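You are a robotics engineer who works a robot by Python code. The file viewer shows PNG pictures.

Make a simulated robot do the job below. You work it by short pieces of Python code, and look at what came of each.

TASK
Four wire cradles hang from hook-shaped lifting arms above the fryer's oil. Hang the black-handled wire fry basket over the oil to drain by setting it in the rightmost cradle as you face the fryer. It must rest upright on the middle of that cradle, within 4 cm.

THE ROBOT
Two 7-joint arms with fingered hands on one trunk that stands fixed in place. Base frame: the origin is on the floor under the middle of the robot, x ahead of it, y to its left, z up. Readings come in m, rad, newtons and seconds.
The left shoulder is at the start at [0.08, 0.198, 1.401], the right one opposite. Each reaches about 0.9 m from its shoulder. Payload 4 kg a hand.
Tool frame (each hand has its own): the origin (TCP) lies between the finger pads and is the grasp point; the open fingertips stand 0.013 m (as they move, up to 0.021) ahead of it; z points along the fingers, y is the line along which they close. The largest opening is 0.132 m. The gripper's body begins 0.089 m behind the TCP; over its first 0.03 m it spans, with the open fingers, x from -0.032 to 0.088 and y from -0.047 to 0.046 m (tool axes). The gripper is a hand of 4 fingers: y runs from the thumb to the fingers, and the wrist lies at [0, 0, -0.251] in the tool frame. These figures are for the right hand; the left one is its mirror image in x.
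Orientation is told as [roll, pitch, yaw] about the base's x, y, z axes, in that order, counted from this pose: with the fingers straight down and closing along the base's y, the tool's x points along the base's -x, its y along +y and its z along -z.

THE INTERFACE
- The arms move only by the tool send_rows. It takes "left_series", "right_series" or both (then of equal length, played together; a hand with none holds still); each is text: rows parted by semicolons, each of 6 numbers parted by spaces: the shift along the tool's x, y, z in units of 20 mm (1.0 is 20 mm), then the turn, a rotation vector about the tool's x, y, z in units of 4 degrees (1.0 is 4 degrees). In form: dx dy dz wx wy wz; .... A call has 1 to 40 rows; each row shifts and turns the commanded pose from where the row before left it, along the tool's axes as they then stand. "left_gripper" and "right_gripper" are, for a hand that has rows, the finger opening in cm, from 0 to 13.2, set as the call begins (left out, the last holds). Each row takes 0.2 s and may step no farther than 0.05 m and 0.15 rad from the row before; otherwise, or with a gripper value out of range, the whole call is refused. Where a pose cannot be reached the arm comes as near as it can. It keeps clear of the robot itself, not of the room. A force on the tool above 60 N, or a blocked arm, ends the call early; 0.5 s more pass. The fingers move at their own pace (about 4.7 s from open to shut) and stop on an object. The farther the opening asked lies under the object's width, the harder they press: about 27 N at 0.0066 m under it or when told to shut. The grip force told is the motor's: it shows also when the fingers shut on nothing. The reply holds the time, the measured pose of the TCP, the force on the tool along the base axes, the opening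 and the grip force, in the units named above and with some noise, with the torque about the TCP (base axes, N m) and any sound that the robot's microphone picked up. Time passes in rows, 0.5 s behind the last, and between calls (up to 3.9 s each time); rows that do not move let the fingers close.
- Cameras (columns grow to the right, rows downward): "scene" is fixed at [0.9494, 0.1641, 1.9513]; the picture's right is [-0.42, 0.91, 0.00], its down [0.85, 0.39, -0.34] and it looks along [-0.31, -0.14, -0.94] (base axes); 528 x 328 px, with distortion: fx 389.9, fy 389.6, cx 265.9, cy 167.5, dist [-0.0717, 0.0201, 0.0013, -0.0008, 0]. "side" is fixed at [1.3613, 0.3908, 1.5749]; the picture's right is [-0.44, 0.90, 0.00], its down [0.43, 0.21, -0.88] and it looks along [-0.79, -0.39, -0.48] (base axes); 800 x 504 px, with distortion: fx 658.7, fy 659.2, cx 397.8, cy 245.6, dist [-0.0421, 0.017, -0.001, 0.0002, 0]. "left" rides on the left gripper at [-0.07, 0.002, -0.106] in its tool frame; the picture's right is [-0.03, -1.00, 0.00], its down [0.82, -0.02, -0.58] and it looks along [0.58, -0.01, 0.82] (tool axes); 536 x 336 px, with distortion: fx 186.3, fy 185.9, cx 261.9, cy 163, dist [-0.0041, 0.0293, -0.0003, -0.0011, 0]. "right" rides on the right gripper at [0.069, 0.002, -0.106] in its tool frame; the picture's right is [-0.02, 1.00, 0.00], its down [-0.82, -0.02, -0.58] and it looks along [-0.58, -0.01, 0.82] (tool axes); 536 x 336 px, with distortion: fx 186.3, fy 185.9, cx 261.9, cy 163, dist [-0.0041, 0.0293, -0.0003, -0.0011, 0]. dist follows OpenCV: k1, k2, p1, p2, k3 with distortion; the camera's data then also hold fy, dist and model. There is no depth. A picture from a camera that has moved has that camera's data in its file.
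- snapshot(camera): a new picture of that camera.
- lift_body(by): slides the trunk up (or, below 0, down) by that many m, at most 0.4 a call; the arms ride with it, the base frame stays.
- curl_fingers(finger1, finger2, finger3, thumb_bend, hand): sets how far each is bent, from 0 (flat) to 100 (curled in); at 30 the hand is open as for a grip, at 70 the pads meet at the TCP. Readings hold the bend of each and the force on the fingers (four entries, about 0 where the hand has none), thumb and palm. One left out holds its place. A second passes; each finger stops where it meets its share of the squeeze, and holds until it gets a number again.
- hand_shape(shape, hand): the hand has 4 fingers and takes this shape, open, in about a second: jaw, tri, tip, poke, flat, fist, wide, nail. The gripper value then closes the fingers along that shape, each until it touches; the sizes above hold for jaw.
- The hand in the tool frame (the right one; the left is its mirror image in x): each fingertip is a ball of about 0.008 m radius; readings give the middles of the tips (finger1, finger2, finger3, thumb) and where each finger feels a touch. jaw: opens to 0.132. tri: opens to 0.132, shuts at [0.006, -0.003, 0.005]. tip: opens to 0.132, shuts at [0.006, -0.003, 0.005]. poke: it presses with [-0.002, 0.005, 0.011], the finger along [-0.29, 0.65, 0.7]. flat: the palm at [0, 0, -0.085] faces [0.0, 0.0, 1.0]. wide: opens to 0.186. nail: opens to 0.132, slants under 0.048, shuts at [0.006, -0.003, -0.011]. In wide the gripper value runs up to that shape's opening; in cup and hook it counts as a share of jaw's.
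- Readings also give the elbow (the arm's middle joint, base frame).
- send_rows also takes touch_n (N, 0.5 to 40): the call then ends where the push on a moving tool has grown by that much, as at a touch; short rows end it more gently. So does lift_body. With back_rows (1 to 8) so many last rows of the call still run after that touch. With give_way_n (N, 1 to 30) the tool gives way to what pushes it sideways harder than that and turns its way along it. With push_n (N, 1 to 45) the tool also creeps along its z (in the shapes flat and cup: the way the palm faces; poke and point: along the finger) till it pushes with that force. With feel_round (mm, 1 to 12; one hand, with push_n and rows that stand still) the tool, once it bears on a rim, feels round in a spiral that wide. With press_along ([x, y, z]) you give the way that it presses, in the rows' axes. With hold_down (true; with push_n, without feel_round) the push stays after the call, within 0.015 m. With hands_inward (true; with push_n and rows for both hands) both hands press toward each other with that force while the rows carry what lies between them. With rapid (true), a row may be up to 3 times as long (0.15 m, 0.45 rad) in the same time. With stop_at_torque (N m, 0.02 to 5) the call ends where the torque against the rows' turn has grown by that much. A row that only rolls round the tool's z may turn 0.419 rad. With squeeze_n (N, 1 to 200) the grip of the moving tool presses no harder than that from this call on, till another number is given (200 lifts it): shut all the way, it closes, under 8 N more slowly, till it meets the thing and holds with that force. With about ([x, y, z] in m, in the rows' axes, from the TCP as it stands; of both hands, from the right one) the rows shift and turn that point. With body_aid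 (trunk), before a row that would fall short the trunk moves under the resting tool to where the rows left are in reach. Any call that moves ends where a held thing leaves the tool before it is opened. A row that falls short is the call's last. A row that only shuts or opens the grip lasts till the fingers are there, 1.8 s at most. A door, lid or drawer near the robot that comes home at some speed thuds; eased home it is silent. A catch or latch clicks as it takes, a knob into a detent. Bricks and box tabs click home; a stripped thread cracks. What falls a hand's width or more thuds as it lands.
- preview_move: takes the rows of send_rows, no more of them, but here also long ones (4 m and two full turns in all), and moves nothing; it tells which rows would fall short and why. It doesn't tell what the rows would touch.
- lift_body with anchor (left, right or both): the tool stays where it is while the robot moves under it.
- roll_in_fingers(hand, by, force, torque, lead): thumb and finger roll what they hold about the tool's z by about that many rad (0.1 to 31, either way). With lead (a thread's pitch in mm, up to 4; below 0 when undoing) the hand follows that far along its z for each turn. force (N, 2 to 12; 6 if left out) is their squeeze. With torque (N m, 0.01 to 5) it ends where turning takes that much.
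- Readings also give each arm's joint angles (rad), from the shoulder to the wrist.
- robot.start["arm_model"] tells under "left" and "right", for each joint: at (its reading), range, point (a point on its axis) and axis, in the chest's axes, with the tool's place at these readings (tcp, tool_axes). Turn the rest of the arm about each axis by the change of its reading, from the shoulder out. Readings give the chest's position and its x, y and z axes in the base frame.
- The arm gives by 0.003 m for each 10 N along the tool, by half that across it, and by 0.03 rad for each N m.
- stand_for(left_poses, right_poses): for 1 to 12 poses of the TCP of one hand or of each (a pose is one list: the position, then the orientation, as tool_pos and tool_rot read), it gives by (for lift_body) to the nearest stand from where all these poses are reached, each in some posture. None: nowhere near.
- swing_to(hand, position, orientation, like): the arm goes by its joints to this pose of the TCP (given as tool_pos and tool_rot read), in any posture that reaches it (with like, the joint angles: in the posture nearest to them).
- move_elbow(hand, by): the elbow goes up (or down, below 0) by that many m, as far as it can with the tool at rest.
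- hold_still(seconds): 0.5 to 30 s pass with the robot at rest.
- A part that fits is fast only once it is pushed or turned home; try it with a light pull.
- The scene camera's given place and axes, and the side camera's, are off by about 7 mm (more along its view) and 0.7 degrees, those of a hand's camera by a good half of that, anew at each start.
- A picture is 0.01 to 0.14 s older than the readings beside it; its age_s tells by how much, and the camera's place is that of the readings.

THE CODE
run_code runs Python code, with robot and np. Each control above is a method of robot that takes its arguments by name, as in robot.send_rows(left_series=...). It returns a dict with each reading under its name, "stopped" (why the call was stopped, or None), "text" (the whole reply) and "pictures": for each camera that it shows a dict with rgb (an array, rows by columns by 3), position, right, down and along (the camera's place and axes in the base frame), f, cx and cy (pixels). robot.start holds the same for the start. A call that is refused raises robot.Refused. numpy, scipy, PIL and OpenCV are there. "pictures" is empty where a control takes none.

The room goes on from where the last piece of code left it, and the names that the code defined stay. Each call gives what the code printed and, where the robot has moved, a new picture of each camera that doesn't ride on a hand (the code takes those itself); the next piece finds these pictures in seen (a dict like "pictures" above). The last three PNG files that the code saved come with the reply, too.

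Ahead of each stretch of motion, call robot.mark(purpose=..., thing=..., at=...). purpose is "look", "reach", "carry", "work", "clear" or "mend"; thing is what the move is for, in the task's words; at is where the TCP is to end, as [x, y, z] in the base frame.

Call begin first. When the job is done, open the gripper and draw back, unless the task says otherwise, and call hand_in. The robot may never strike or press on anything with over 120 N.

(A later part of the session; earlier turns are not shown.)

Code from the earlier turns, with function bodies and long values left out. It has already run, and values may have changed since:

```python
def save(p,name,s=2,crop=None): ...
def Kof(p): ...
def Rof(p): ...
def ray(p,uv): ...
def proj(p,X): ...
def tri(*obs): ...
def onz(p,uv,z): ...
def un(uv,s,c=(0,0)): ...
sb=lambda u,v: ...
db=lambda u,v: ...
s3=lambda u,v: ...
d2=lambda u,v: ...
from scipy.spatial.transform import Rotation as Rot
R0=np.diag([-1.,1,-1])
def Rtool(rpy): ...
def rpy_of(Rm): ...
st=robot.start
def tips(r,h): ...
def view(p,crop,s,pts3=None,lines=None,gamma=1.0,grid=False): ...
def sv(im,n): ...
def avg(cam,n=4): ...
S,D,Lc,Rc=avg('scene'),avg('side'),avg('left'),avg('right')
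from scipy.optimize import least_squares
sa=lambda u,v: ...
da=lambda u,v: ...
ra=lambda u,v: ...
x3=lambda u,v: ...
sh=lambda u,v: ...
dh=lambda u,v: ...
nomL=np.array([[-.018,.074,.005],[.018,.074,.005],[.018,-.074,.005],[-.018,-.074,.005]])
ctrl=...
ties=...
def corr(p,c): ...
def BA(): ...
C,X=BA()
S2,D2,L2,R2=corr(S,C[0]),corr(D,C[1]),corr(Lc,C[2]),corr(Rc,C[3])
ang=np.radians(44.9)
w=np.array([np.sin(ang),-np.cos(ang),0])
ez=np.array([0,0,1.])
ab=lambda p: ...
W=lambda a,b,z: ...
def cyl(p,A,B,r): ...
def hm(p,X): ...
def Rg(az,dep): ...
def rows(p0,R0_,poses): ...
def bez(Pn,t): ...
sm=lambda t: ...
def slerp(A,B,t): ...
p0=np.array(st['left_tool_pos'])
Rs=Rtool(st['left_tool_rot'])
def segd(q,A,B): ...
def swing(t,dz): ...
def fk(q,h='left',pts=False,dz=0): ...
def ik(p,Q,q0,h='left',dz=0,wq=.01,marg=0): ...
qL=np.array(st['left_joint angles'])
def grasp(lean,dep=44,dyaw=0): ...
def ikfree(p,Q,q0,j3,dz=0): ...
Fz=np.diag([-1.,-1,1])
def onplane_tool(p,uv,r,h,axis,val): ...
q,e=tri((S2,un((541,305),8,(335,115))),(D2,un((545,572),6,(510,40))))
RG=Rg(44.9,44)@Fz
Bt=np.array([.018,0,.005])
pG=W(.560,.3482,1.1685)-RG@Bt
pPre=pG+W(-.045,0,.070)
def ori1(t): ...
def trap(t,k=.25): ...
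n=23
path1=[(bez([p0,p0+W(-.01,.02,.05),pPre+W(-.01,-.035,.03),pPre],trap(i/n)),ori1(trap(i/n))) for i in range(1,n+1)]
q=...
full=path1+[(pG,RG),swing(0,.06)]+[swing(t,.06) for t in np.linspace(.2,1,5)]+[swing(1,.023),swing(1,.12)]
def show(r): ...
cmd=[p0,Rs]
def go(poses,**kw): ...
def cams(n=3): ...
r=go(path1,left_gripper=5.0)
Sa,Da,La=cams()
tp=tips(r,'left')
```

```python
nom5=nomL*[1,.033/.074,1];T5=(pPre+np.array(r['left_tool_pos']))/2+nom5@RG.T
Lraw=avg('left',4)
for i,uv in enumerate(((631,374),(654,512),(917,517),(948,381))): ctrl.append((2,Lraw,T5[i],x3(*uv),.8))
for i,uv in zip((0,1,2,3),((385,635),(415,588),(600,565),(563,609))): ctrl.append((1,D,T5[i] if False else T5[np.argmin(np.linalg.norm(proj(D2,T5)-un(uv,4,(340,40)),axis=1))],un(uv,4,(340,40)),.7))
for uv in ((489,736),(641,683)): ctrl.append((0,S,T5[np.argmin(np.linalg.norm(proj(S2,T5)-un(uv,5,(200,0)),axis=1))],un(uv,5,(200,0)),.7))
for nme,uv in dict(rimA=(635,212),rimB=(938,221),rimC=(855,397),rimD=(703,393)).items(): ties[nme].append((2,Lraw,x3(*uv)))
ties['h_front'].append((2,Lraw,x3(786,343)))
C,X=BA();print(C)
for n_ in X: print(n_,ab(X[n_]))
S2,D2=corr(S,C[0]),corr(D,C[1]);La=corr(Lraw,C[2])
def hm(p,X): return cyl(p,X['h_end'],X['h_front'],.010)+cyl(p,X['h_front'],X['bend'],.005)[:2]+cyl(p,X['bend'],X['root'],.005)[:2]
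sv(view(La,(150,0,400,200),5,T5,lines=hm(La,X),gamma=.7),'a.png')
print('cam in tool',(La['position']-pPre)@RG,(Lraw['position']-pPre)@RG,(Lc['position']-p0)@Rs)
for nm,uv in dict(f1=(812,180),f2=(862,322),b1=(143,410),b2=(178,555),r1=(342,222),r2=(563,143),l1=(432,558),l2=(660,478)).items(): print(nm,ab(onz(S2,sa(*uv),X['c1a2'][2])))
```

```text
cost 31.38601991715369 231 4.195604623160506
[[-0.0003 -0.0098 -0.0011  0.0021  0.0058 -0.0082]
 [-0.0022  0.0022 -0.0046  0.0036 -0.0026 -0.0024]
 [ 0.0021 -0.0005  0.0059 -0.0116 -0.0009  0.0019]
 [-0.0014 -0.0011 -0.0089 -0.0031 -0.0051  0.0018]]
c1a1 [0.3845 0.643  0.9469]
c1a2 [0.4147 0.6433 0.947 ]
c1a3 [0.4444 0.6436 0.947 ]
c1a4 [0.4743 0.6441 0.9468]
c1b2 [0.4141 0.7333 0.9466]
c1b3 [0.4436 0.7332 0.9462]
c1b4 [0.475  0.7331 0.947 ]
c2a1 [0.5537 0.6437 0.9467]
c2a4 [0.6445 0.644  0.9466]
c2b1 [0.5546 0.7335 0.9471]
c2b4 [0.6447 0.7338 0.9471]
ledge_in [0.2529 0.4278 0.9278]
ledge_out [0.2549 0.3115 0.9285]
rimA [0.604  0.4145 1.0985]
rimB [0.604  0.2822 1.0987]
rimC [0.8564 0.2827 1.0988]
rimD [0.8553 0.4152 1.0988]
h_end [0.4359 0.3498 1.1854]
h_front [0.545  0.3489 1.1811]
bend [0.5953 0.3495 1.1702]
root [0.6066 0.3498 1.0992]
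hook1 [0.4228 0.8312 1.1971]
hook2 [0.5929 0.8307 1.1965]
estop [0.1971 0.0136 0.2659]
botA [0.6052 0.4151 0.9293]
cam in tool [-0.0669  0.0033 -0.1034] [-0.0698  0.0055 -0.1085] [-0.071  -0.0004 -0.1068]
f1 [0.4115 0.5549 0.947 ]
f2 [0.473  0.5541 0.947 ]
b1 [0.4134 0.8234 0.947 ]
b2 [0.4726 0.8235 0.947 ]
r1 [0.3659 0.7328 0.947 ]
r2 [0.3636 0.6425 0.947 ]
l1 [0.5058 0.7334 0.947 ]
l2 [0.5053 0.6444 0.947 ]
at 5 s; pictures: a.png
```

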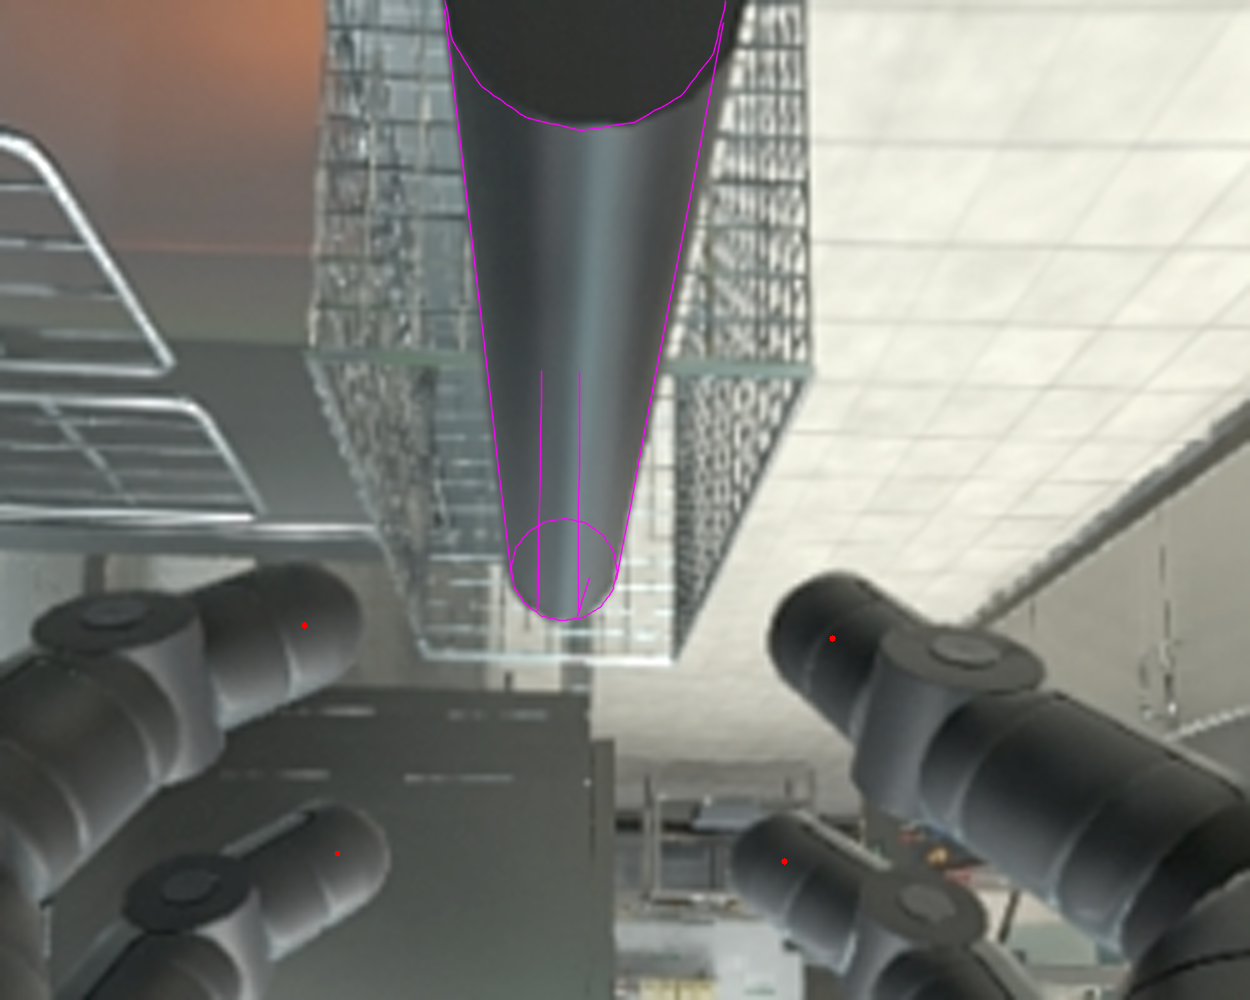

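```python
RG=Rg(44.9,43.5)@Fz
pG=W(.560,.3487,1.1688)-RG@Bt
robot.mark(purpose='reach',thing='black handle of the wire fry basket',at=pG.round(4).tolist())
pa,Ra=cmd;n=8
path2=[(pa+(pG-pa)*sm(i/n),slerp(Ra,RG,sm(i/n))) for i in range(1,n+1)]
r=go(path2,left_gripper=3.4)
if not r['stopped'] and np.linalg.norm(r['left_contact_force'])<3:
    r=go([(pG,RG)]*7,left_gripper=0)
Sa,Da,La=cams()
sv(view(La,(0,0,536,336),2,gamma=.7),'a.png')
sv(view(Da,(380,90,580,340),5,lines=hm(Da,X),gamma=.7),'b.png')
sv(view(Sa,(250,60,400,240),6,lines=hm(Sa,X),gamma=.7),'c.png')
```

```text
time_s: 7.8
left_tool_pos: [0.6324, 0.1374, 1.1608]
left_tool_rot: [-0.002, 0.811, -2.359]
left_contact_force: [0.5, 0.1, 0.8]
left_ft_torque: [-0.02, 0.01, -0.05]
left_gripper_width: 0.0343
left_gripper_force: 0.1
left_shape: jaw
left_bend: [60.0, 60.0, 60.0, 60.0]
left_finger forces: [0.0, 0.1, 0.1, 0.0, 0.1, 0.0]
left_fingertips: [[-0.0178, 0.0246, 0.0048], [0.0182, 0.0245, 0.005], [0.0181, -0.025, 0.0049], [-0.0185, -0.0252, 0.005]]
left_joint angles: [-0.422, 0.077, 1.11, 0.946, -0.021, -2.128, 0.089]
left_elbow: [0.2466, 0.1229, 1.2048]
left joints allow a turn about the tool's z of: [2.967, -2.793]
trunk travel left (down, up): [-0.811, 0.029]
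chest position: [0.0037, -0.0004, 1.401]
chest axes: [[1.0, 0.0, -0.0027], [0.0, 1.0, 0.0007], [0.0027, -0.0007, 1.0]]
ab [0.5449 0.3491 1.1608]
time_s: 10.8
left_tool_pos: [0.6325, 0.1376, 1.1605]
left_tool_rot: [-0.002, 0.81, -2.359]
left_contact_force: [0.3, 0.1, -1.7]
left_mean force: [-0.14, 0.03, -0.46]
left_ft_torque: [-0.03, 0.04, -0.02]
left_gripper_width: 0.0
left_gripper_force: 3.5
left_shape: jaw
left_bend: [70.0, 69.0, 69.0, 70.0]
left_finger forces: [0.0, 2.6, 3.1, 0.1, 0.0, 0.0]
left_fingertips: [[-0.0184, 0.0091, 0.0046], [0.0172, 0.0103, 0.0054], [0.0183, -0.0086, 0.0059], [-0.0175, -0.004, 0.0055]]
left_touch: [-, [0.0207, 0.0041, 0.0031], [0.0211, -0.0039, 0.0045], -]
left_joint angles: [-0.422, 0.077, 1.11, 0.944, -0.021, -2.128, 0.089]
left_elbow: [0.2466, 0.1229, 1.2048]
left joints allow a turn about the tool's z of: [2.967, -2.793]
trunk travel left (down, up): [-0.811, 0.029]
chest position: [0.0038, -0.0003, 1.401]
chest axes: [[1.0, 0.0, -0.0027], [0.0, 1.0, 0.0006], [0.0027, -0.0006, 1.0]]
ab [0.5452 0.349  1.1605]
at 11 s; pictures: scene, side, a.png, b.png, c.png
```

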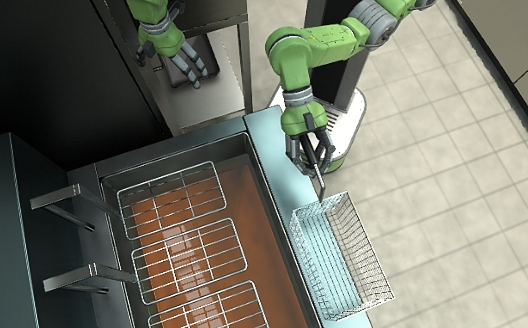

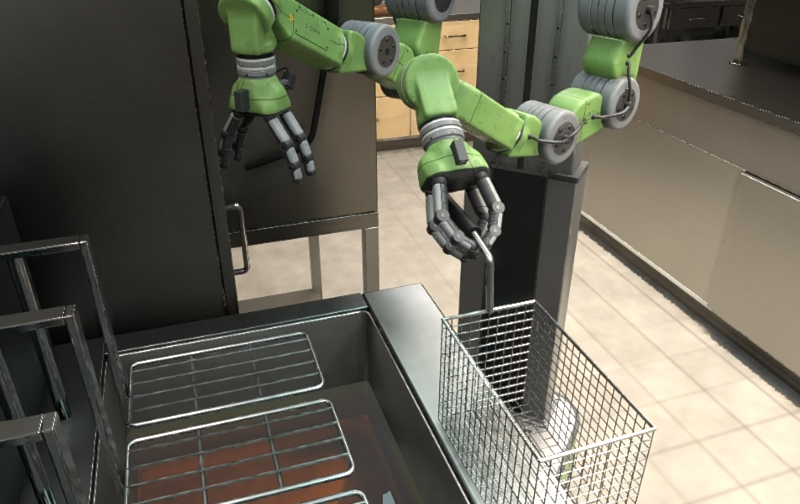

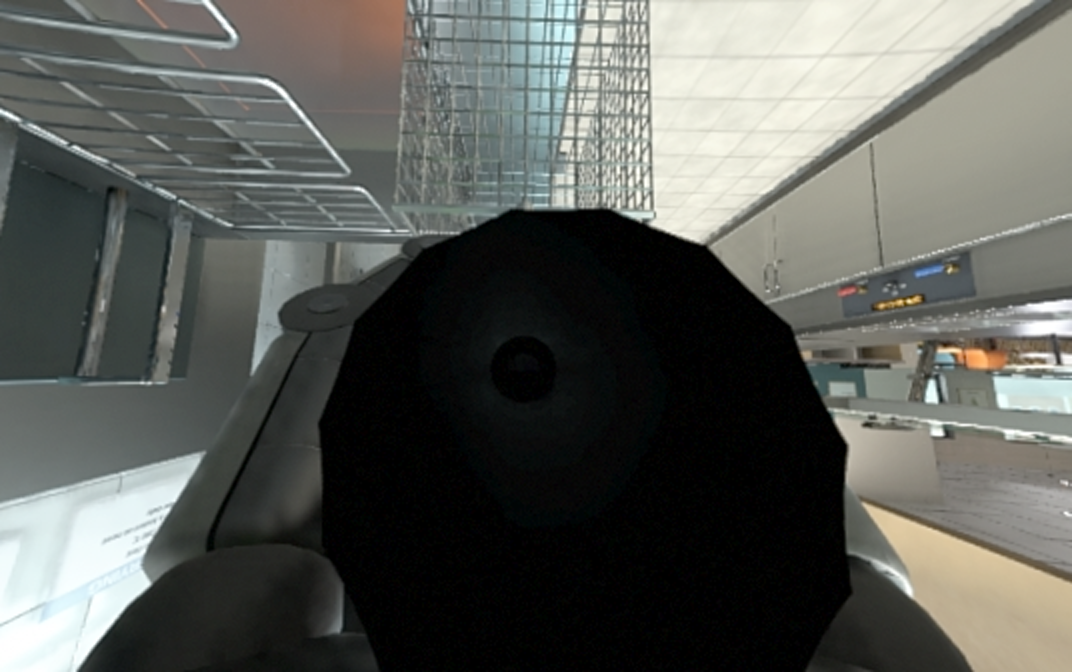

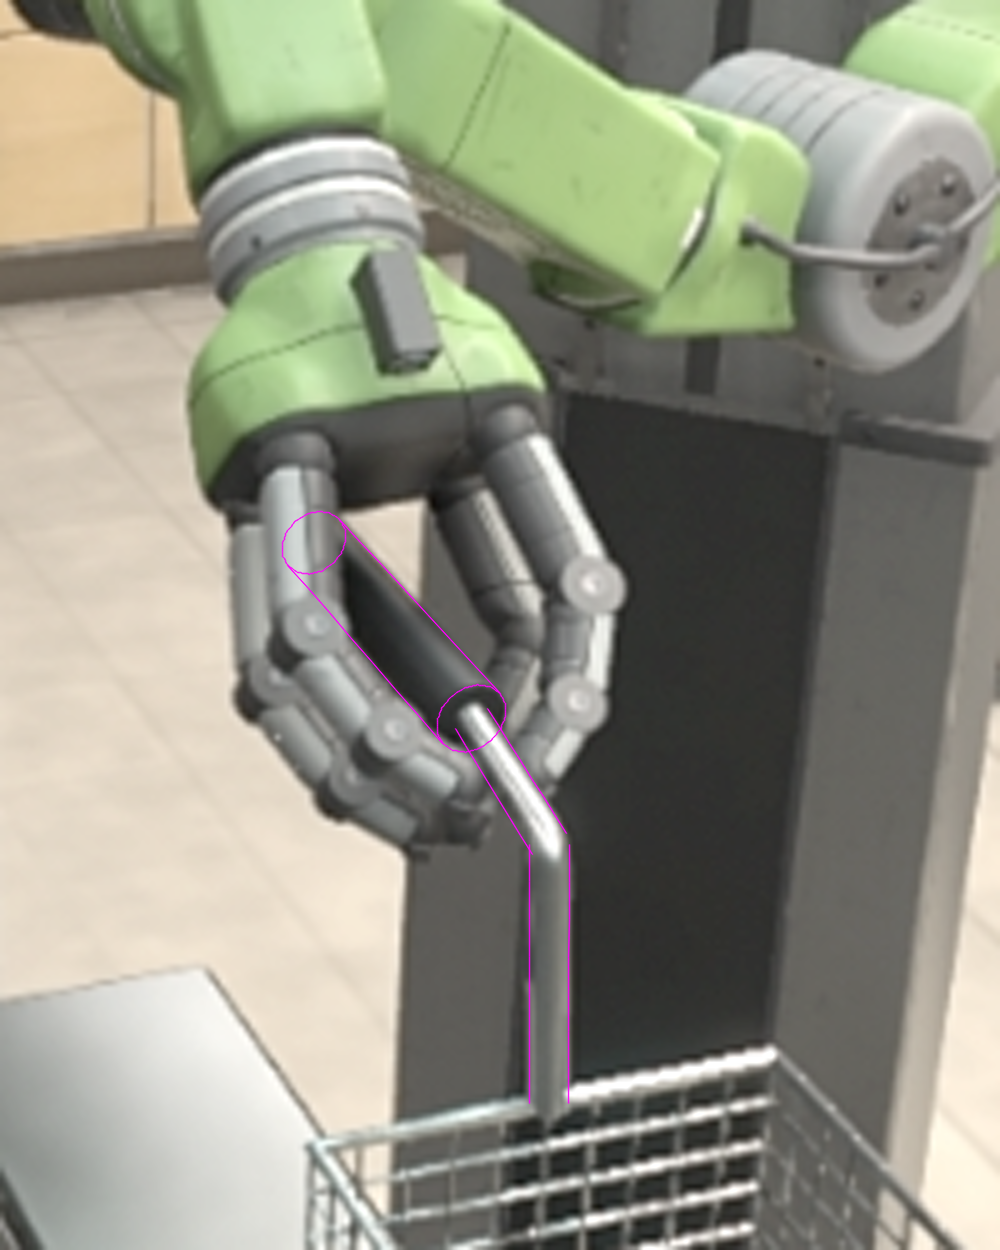

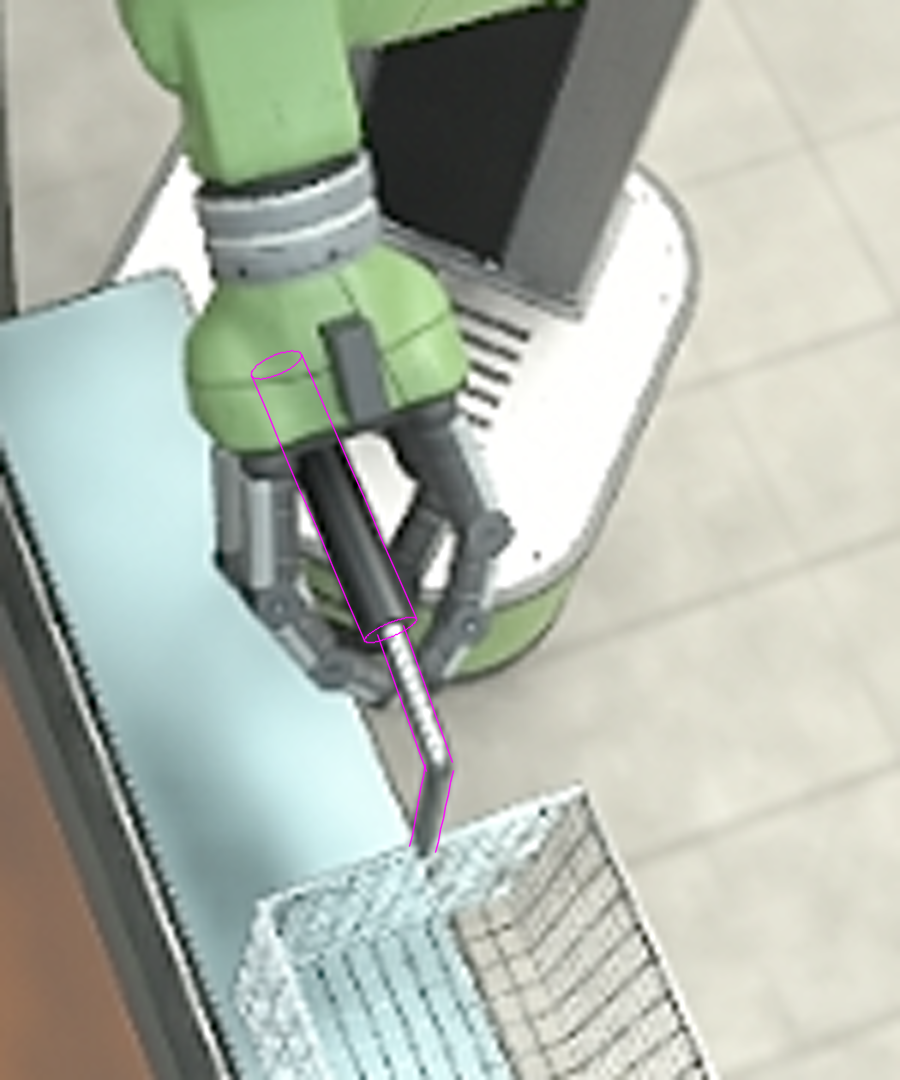

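```python
robot.mark(purpose='carry',thing='wire fry basket to the rightmost cradle',at=swing(1,.023)[0].round(4).tolist())
B0=pG+RG@Bt
def lifted(dz,up):
    Q=Rot.from_rotvec(w*np.radians(up)).as_matrix()@RG
    return B0+ez*dz-Q@Bt,Q
n=6
r=go([lifted(.016*sm(i/n),2.5*sm(i/n)) for i in range(1,n+1)])
Sa,Da,La=cams()
def boxl(c,Q):
    V=[c+Q@np.array([sx*.126,sy*.066,z]) for z in (0,.17) for sx,sy in ((-1,-1),(-1,1),(1,1),(1,-1))]
    return [(V[i],V[(i+1)%4]) for i in range(4)]+[(V[4+i],V[4+(i+1)%4]) for i in range(4)]+[(V[i],V[i+4]) for i in range(4)]
cB0=W(.730,.3486,.9287);QB0=Rot.from_euler('z',ang).as_matrix()
X16={k:v+ez*.016 for k,v in X.items()}
sv(view(Da,(380,90,680,504),3,lines=hm(Da,X16)+boxl(cB0+ez*.016,QB0),gamma=.8),'b.png')
sv(view(Sa,(250,60,420,328),5,lines=hm(Sa,X16)+boxl(cB0+ez*.016,QB0),gamma=.9),'c.png')
```

```text
time_s: 12.4
left_tool_pos: [0.632, 0.1373, 1.1746]
left_tool_rot: [-0.009, 0.852, -2.365]
left_contact_force: [0.8, 1.6, -3.4]
left_ft_torque: [0.0, 0.05, 0.01]
left_gripper_width: 0.0
left_gripper_force: 3.3
left_shape: jaw
left_bend: [70.0, 69.0, 69.0, 70.0]
left_finger forces: [0.0, 3.3, 3.4, 0.1, 0.0, 0.0]
left_fingertips: [[-0.0184, 0.0091, 0.0046], [0.0172, 0.0103, 0.0054], [0.0183, -0.0086, 0.0059], [-0.0175, -0.004, 0.0055]]
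left_touch: [-, [0.0206, 0.0041, 0.004], [0.0206, -0.0045, 0.0034], -]
left_joint angles: [-0.436, 0.073, 1.117, 0.962, -0.066, -2.126, 0.077]
left_elbow: [0.243, 0.1203, 1.2053]
left joints allow a turn about the tool's z of: [2.967, -2.793]
trunk travel left (down, up): [-0.811, 0.029]
chest position: [0.0043, -0.0012, 1.4004]
chest axes: [[1.0, 0.0, -0.0033], [0.0, 1.0, 0.0005], [0.0033, -0.0005, 1.0]]
ab [0.5446 0.3489 1.1746]
at 12 s; pictures: scene, side, b.png, c.png
```

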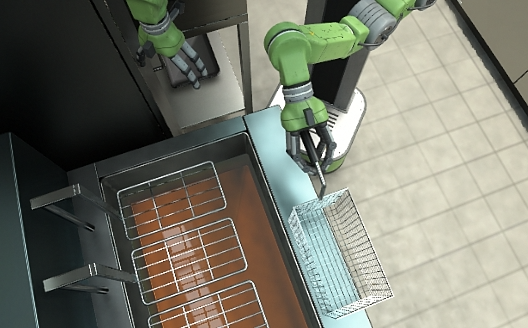

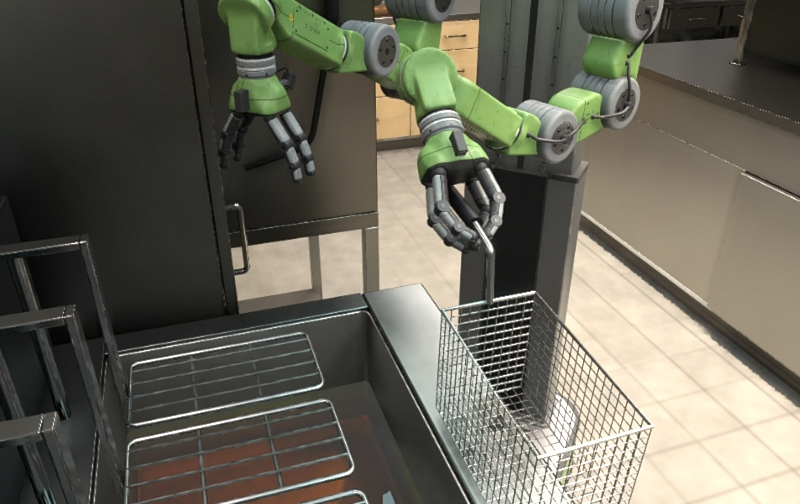

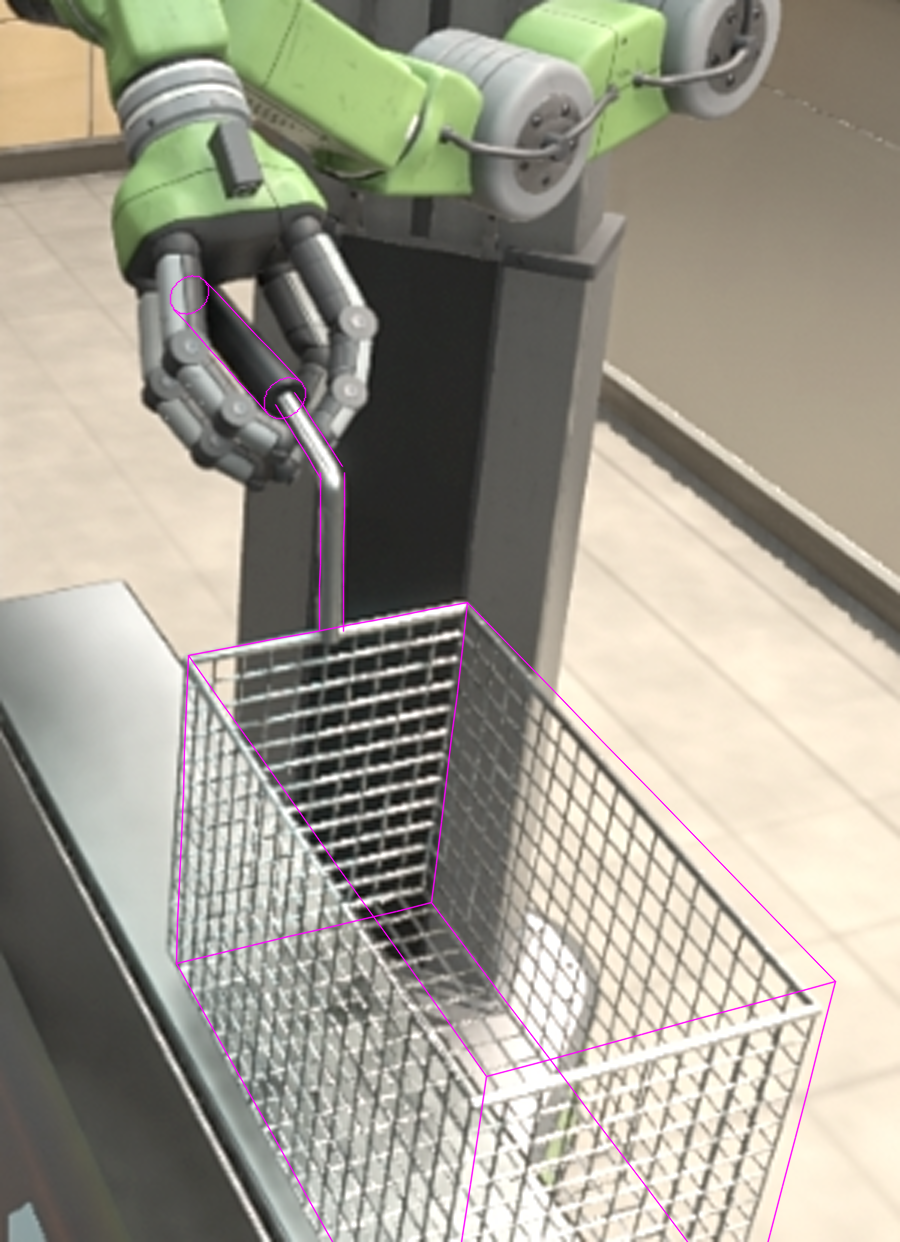

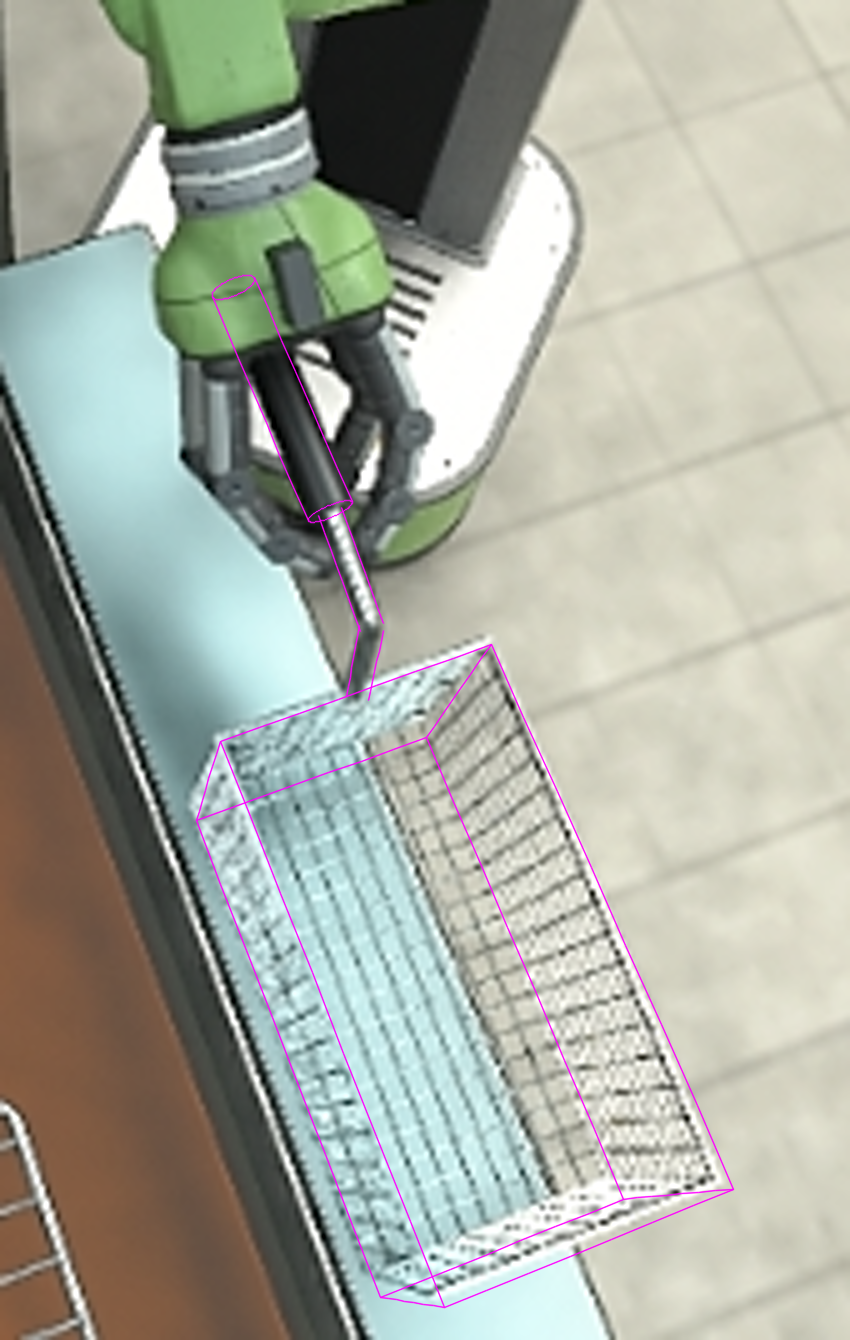

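```python
sv(view(La,(0,0,536,336),2,gamma=.5),'a.png')
pc,Qc=cmd
def toolray(p,uv,pc,Qc):
    o,d=ray(p,uv);return (o-pc)@Qc,d@Qc
o,d=toolray(Da,un((368,500),5,(380,90)),pG,RG);print('side tangent',[o+d*(z-o[2])/d[2] for z in (-.089,-.095,-.1)])
o,d=toolray(corr(Lraw,C[2]),x3(790,928),pPre,Rg(44.9,44)@Fz);print('cam tangent',[o+d*(x-o[0])/d[0] for x in (-.03,-.02,0)])
d3=lambda a,b:un((a,b),3,(380,90));s5=lambda a,b:un((a,b),5,(250,60))
loc={k:QB0.T@(X[k]-cB0) for k in ('rimA','rimB','rimC','rimD','h_front','h_end','bend','root','botA')}
def fitpose(obs,c0,Q0):
    def f(x):
        Q=Rot.from_rotvec(x[3:]).as_matrix()@Q0
        return np.concatenate([proj(p,x[:3]+Q@loc[k])[0]-uv for k,p,uv in obs])
    s=least_squares(f,np.r_[c0,0,0,0],x_scale=.01,loss='soft_l1');Q=Rot.from_rotvec(s.x[3:]).as_matrix()@Q0
    print('centre ab',ab(s.x[:3]),'rpy',Rot.from_matrix(Q).as_euler('xyz',degrees=True),'res',np.abs(s.fun).max());return s.x[:3],Q
cB,QB=fitpose([('rimA',Da,d3(188,657)),('rimB',Da,d3(465,605)),('rimC',Da,d3(820,1008)),('rimD',Da,d3(475,1100)),('h_front',Da,d3(285,397)),('bend',Da,d3(330,473)),
('rimA',Sa,s5(217,738)),('rimB',Sa,s5(488,642)),('rimC',Sa,s5(719,1183)),('rimD',Sa,s5(428,1295)),('h_front',Sa,s5(329,510)),('bend',Sa,s5(371,627))],cB0,QB0)
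for k in ('h_front','h_end','bend'): print(k,(cB+QB@loc[k]-pc)@Qc)
sv(view(Da,(410,150,520,260),9,gamma=.5),'b.png')
```

```text
side tangent [array([-0.0089,  0.0009, -0.089 ]), array([-0.0242, -0.0056, -0.095 ]), array([-0.037 , -0.0111, -0.1   ])]
cam tangent [array([-0.03  ,  0.002 , -0.0926]), array([-0.02  ,  0.0017, -0.0897]), array([ 0.    ,  0.0011, -0.0838])]
centre ab [0.7185 0.3485 0.9364] rpy [ 0.0039  2.7313 44.8775] res 1.3699224890681592
h_front [ 0.0181  0.0001 -0.0139]
h_end [-0.0461  0.0009 -0.1023]
bend [0.0407 0.0007 0.0323]
at 12 s; pictures: a.png, b.png
```

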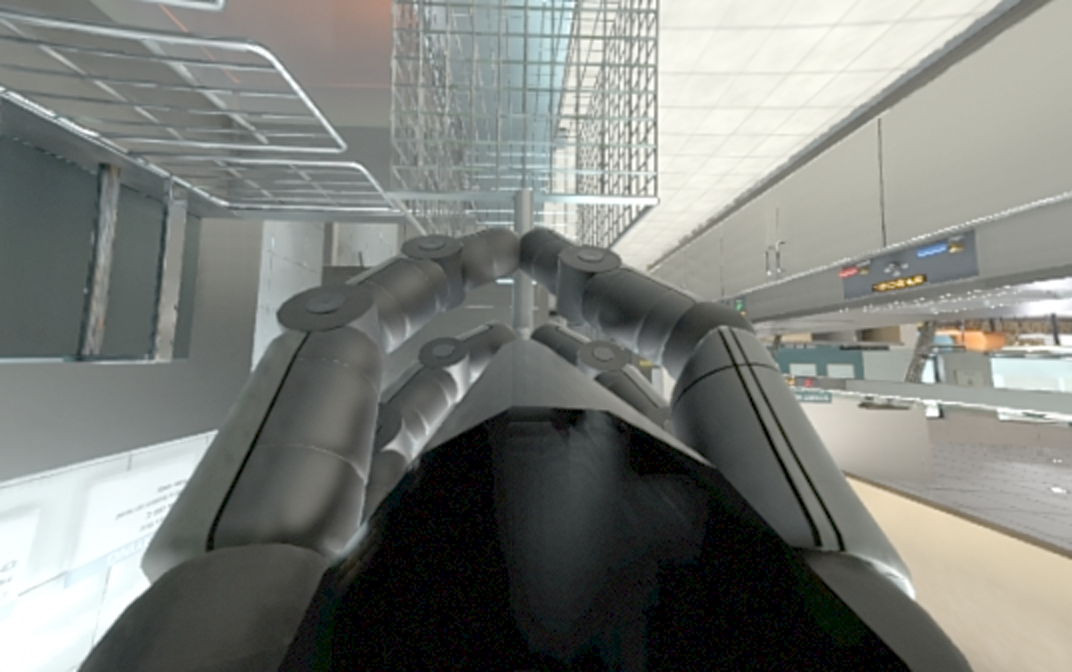

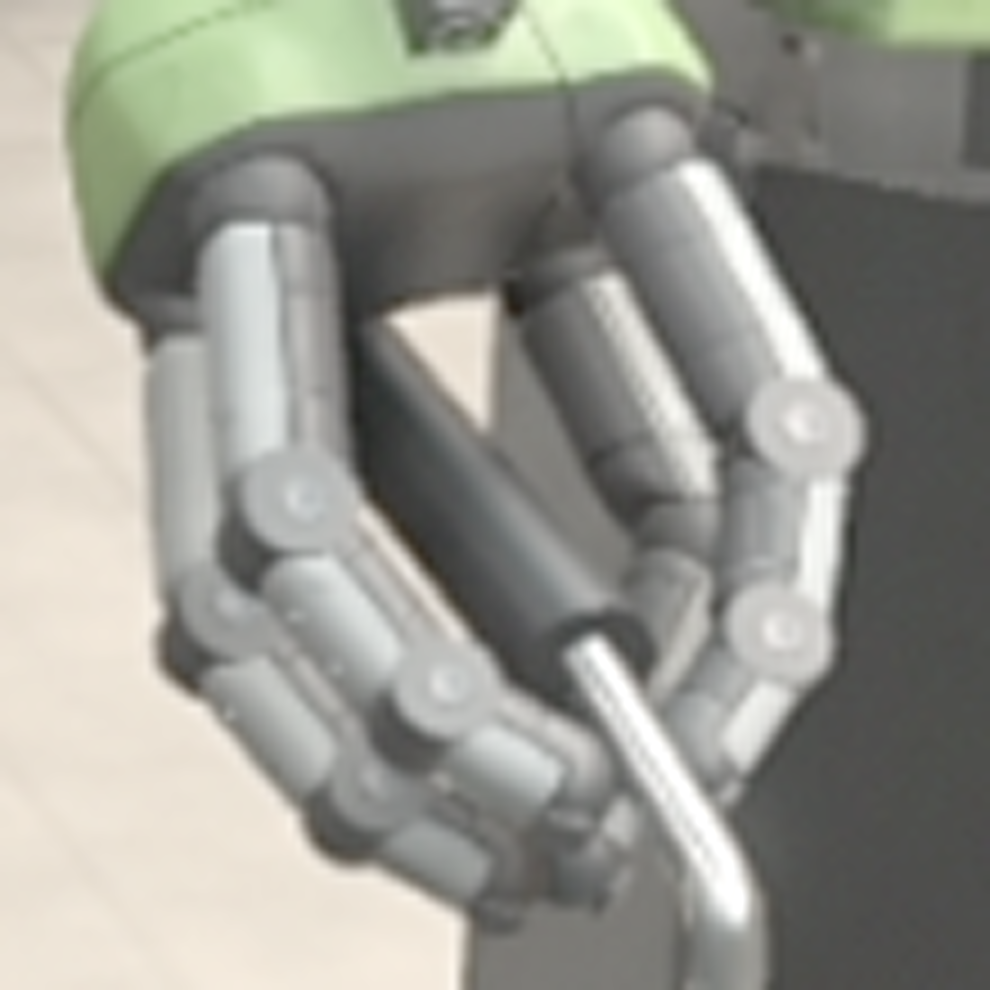

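```python
n=6
r=go([lifted(.016+.020*sm(i/n),2.5+4.5*sm(i/n)) for i in range(1,n+1)])
Sa,Da,La=cams()
def overlay(c,Q,cd=(380,70,680,504),cs=(250,60,420,328),sd=3,ss=5):
    Xn={k:c+Q@v for k,v in loc.items()}
    sv(view(Da,cd,sd,lines=hm(Da,Xn)+boxl(c,Q),gamma=.8),'b.png')
    sv(view(Sa,cs,ss,lines=hm(Sa,Xn)+boxl(c,Q),gamma=.9),'c.png')
    sv(view(La,(0,0,536,336),2,lines=boxl(c,Q),gamma=.6),'a.png')
overlay(cB0+ez*.036,QB0)
```

```text
time_s: 13.9
left_tool_pos: [0.6323, 0.1385, 1.1936]
left_tool_rot: [-0.001, 0.929, -2.36]
left_contact_force: [-0.2, -0.2, -4.4]
left_ft_torque: [0.06, -0.04, -0.02]
left_gripper_width: 0.0
left_gripper_force: 27.0
left_shape: jaw
left_bend: [71.0, 72.0, 72.0, 70.0]
left_finger forces: [0.1, 0.0, 0.0, 0.1, 0.1, 0.0]
left_fingertips: [[-0.0186, 0.0067, 0.0035], [0.0182, 0.0044, 0.0034], [0.0186, -0.0042, 0.0027], [-0.019, -0.0015, 0.004]]
left_joint angles: [-0.459, 0.066, 1.115, 0.99, -0.159, -2.091, 0.049]
left_elbow: [0.2398, 0.1182, 1.2029]
left joints allow a turn about the tool's z of: [2.967, -2.967]
trunk travel left (down, up): [-0.811, 0.029]
chest position: [0.0046, -0.001, 1.4004]
chest axes: [[1.0, 0.0, -0.0034], [0.0, 1.0, 0.0004], [0.0034, -0.0004, 1.0]]
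ab [0.5456 0.3482 1.1936]
at 14 s; pictures: scene, side, b.png, c.png, a.png
```

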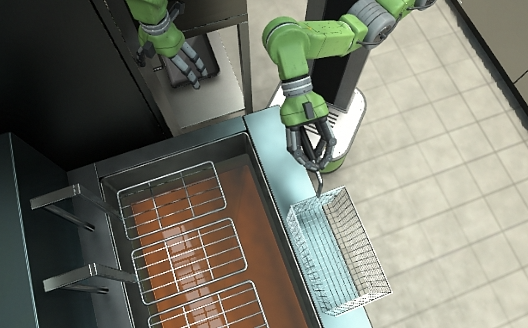

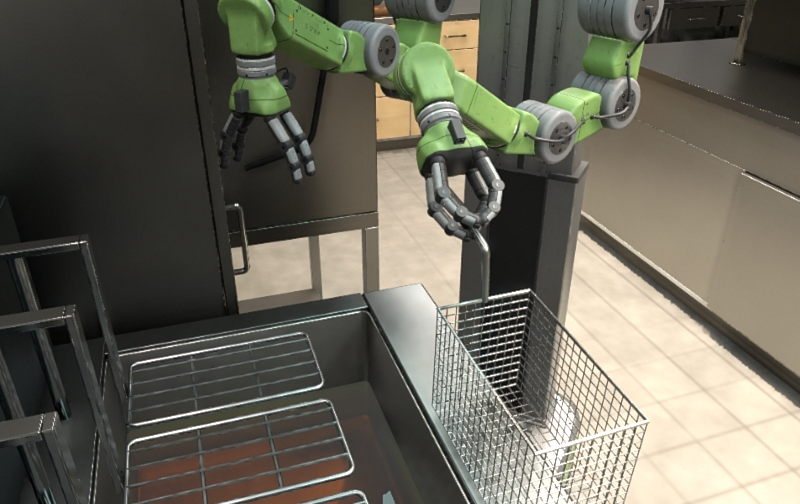

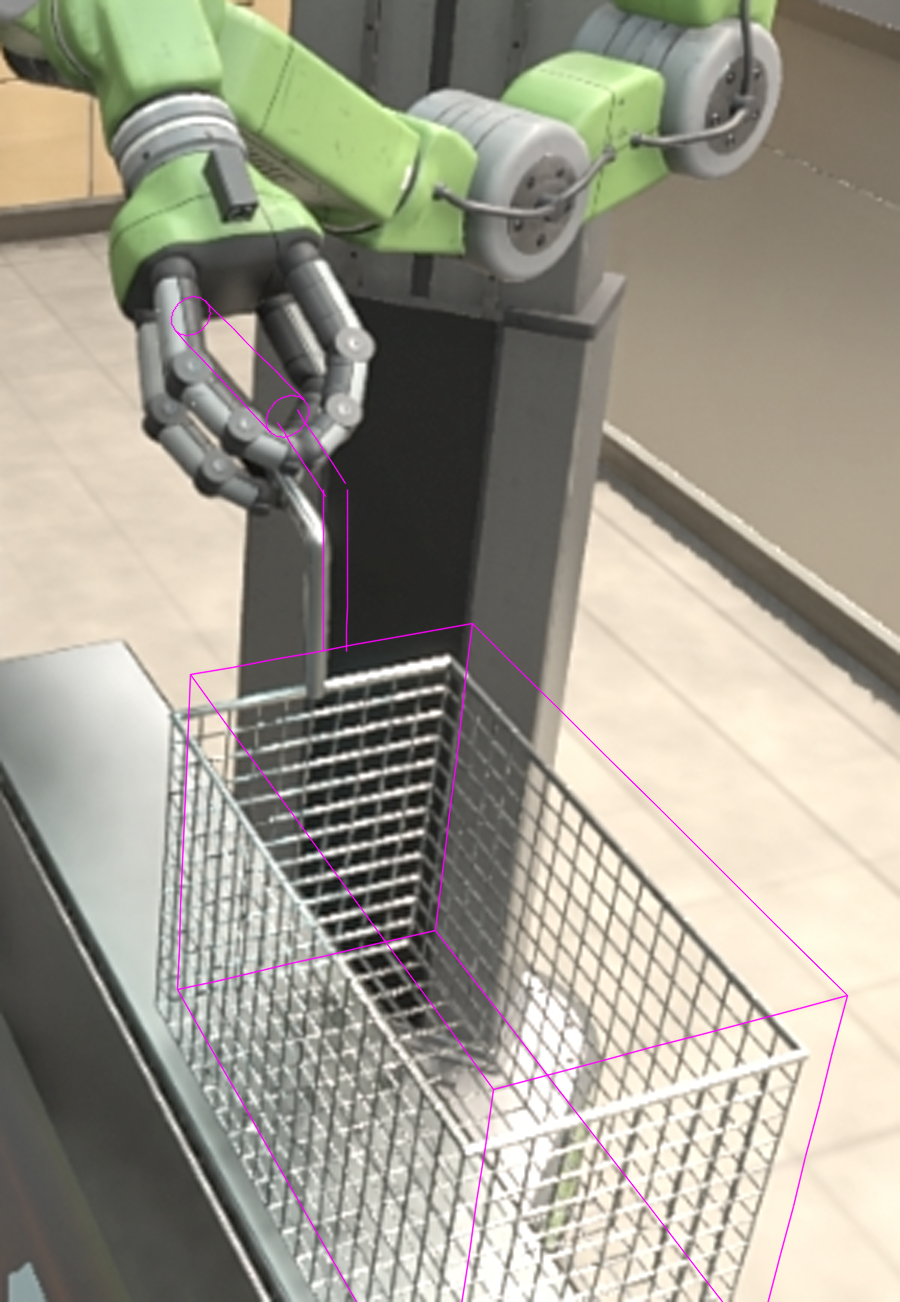

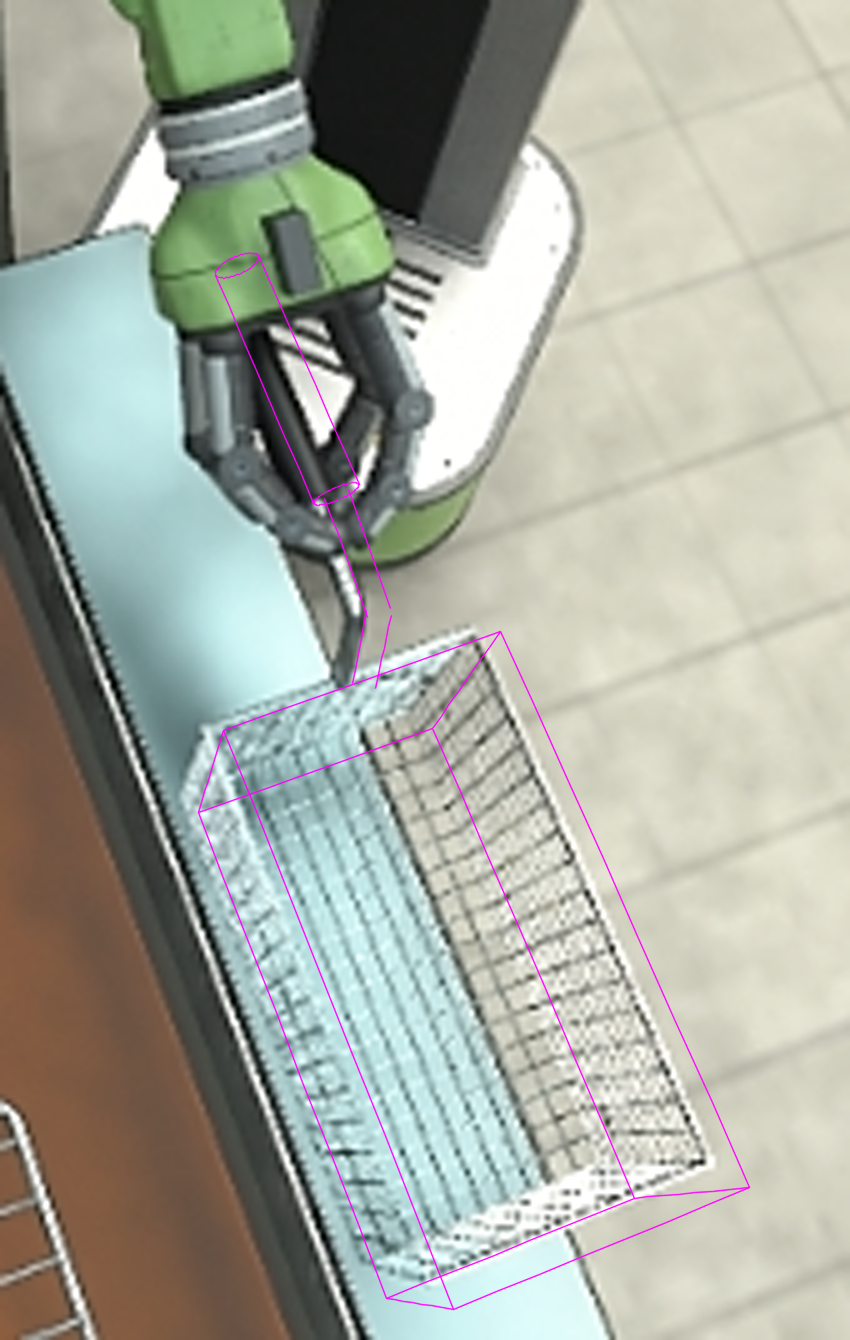

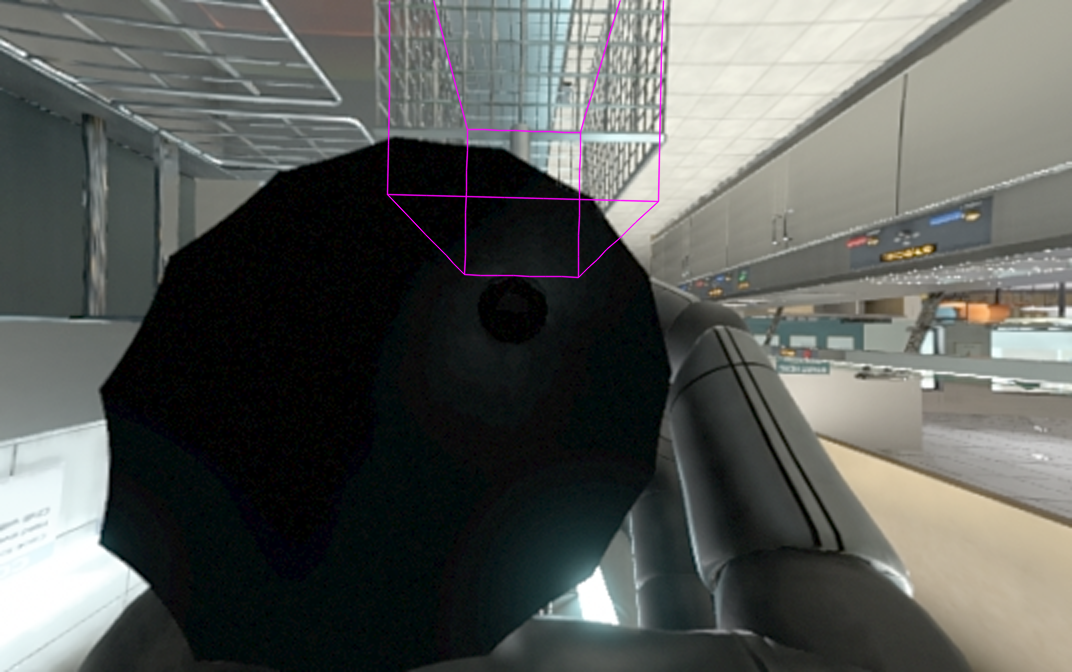

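```python
r=robot.hold_still(seconds=0.5);show(r)
Sa,Da,La=cams()
d3=lambda a,b:un((a,b),3,(380,70))
cB,QB=fitpose([('rimA',Da,d3(175,716)),('rimB',Da,d3(449,660)),('rimC',Da,d3(805,1053)),('rimD',Da,d3(468,1150)),('bend',Da,d3(316,537)),
('rimA',Sa,s5(206,728)),('rimB',Sa,s5(472,629)),('rimC',Sa,s5(712,1163)),('rimD',Sa,s5(421,1281)),('bend',Sa,s5(355,608))],cB0,QB0)
pc,Qc=cmd
for k in ('h_front','h_end','bend'): print(k,(cB+QB@loc[k]-pc)@Qc, ab(cB+QB@loc[k]))
overlay(cB,QB,(400,120,530,320),(270,80,360,210),6,9)
```

```text
time_s: 14.4
left_tool_pos: [0.6319, 0.1382, 1.1938]
left_tool_rot: [-0.001, 0.931, -2.36]
left_contact_force: [0.1, 1.0, -3.7]
left_mean force: [0.7, 0.36, -3.52]
left_ft_torque: [0.0, -0.01, 0.0]
left_gripper_width: 0.0
left_gripper_force: 26.1
left_shape: jaw
left_bend: [71.0, 72.0, 72.0, 70.0]
left_finger forces: [0.0, 0.0, 0.1, 0.1, 0.0, 0.0]
left_fingertips: [[-0.0186, 0.0067, 0.0035], [0.0182, 0.0044, 0.0034], [0.0186, -0.0042, 0.0027], [-0.019, -0.0015, 0.004]]
left_joint angles: [-0.459, 0.066, 1.115, 0.99, -0.159, -2.091, 0.049]
left_elbow: [0.2398, 0.1182, 1.2029]
trunk travel left (down, up): [-0.811, 0.029]
chest position: [0.0042, -0.0012, 1.4004]
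chest axes: [[1.0, 0.0, -0.0031], [0.0, 1.0, 0.0005], [0.0031, -0.0005, 1.0]]
ab [0.5452 0.3481 1.1938]
centre ab [0.7121 0.3488 0.9337] rpy [ 0.2333  2.3581 45.7341] res 1.7979761673165626
h_front [-0.0044  0.0039 -0.0062] [0.5377 0.3526 1.1935]
h_end [-0.062   0.0064 -0.0989] [0.4288 0.3551 1.2023]
bend [0.0148 0.0037 0.0416] [0.5875 0.3524 1.1805]
at 14 s; pictures: scene, side, b.png, c.png, a.png
```

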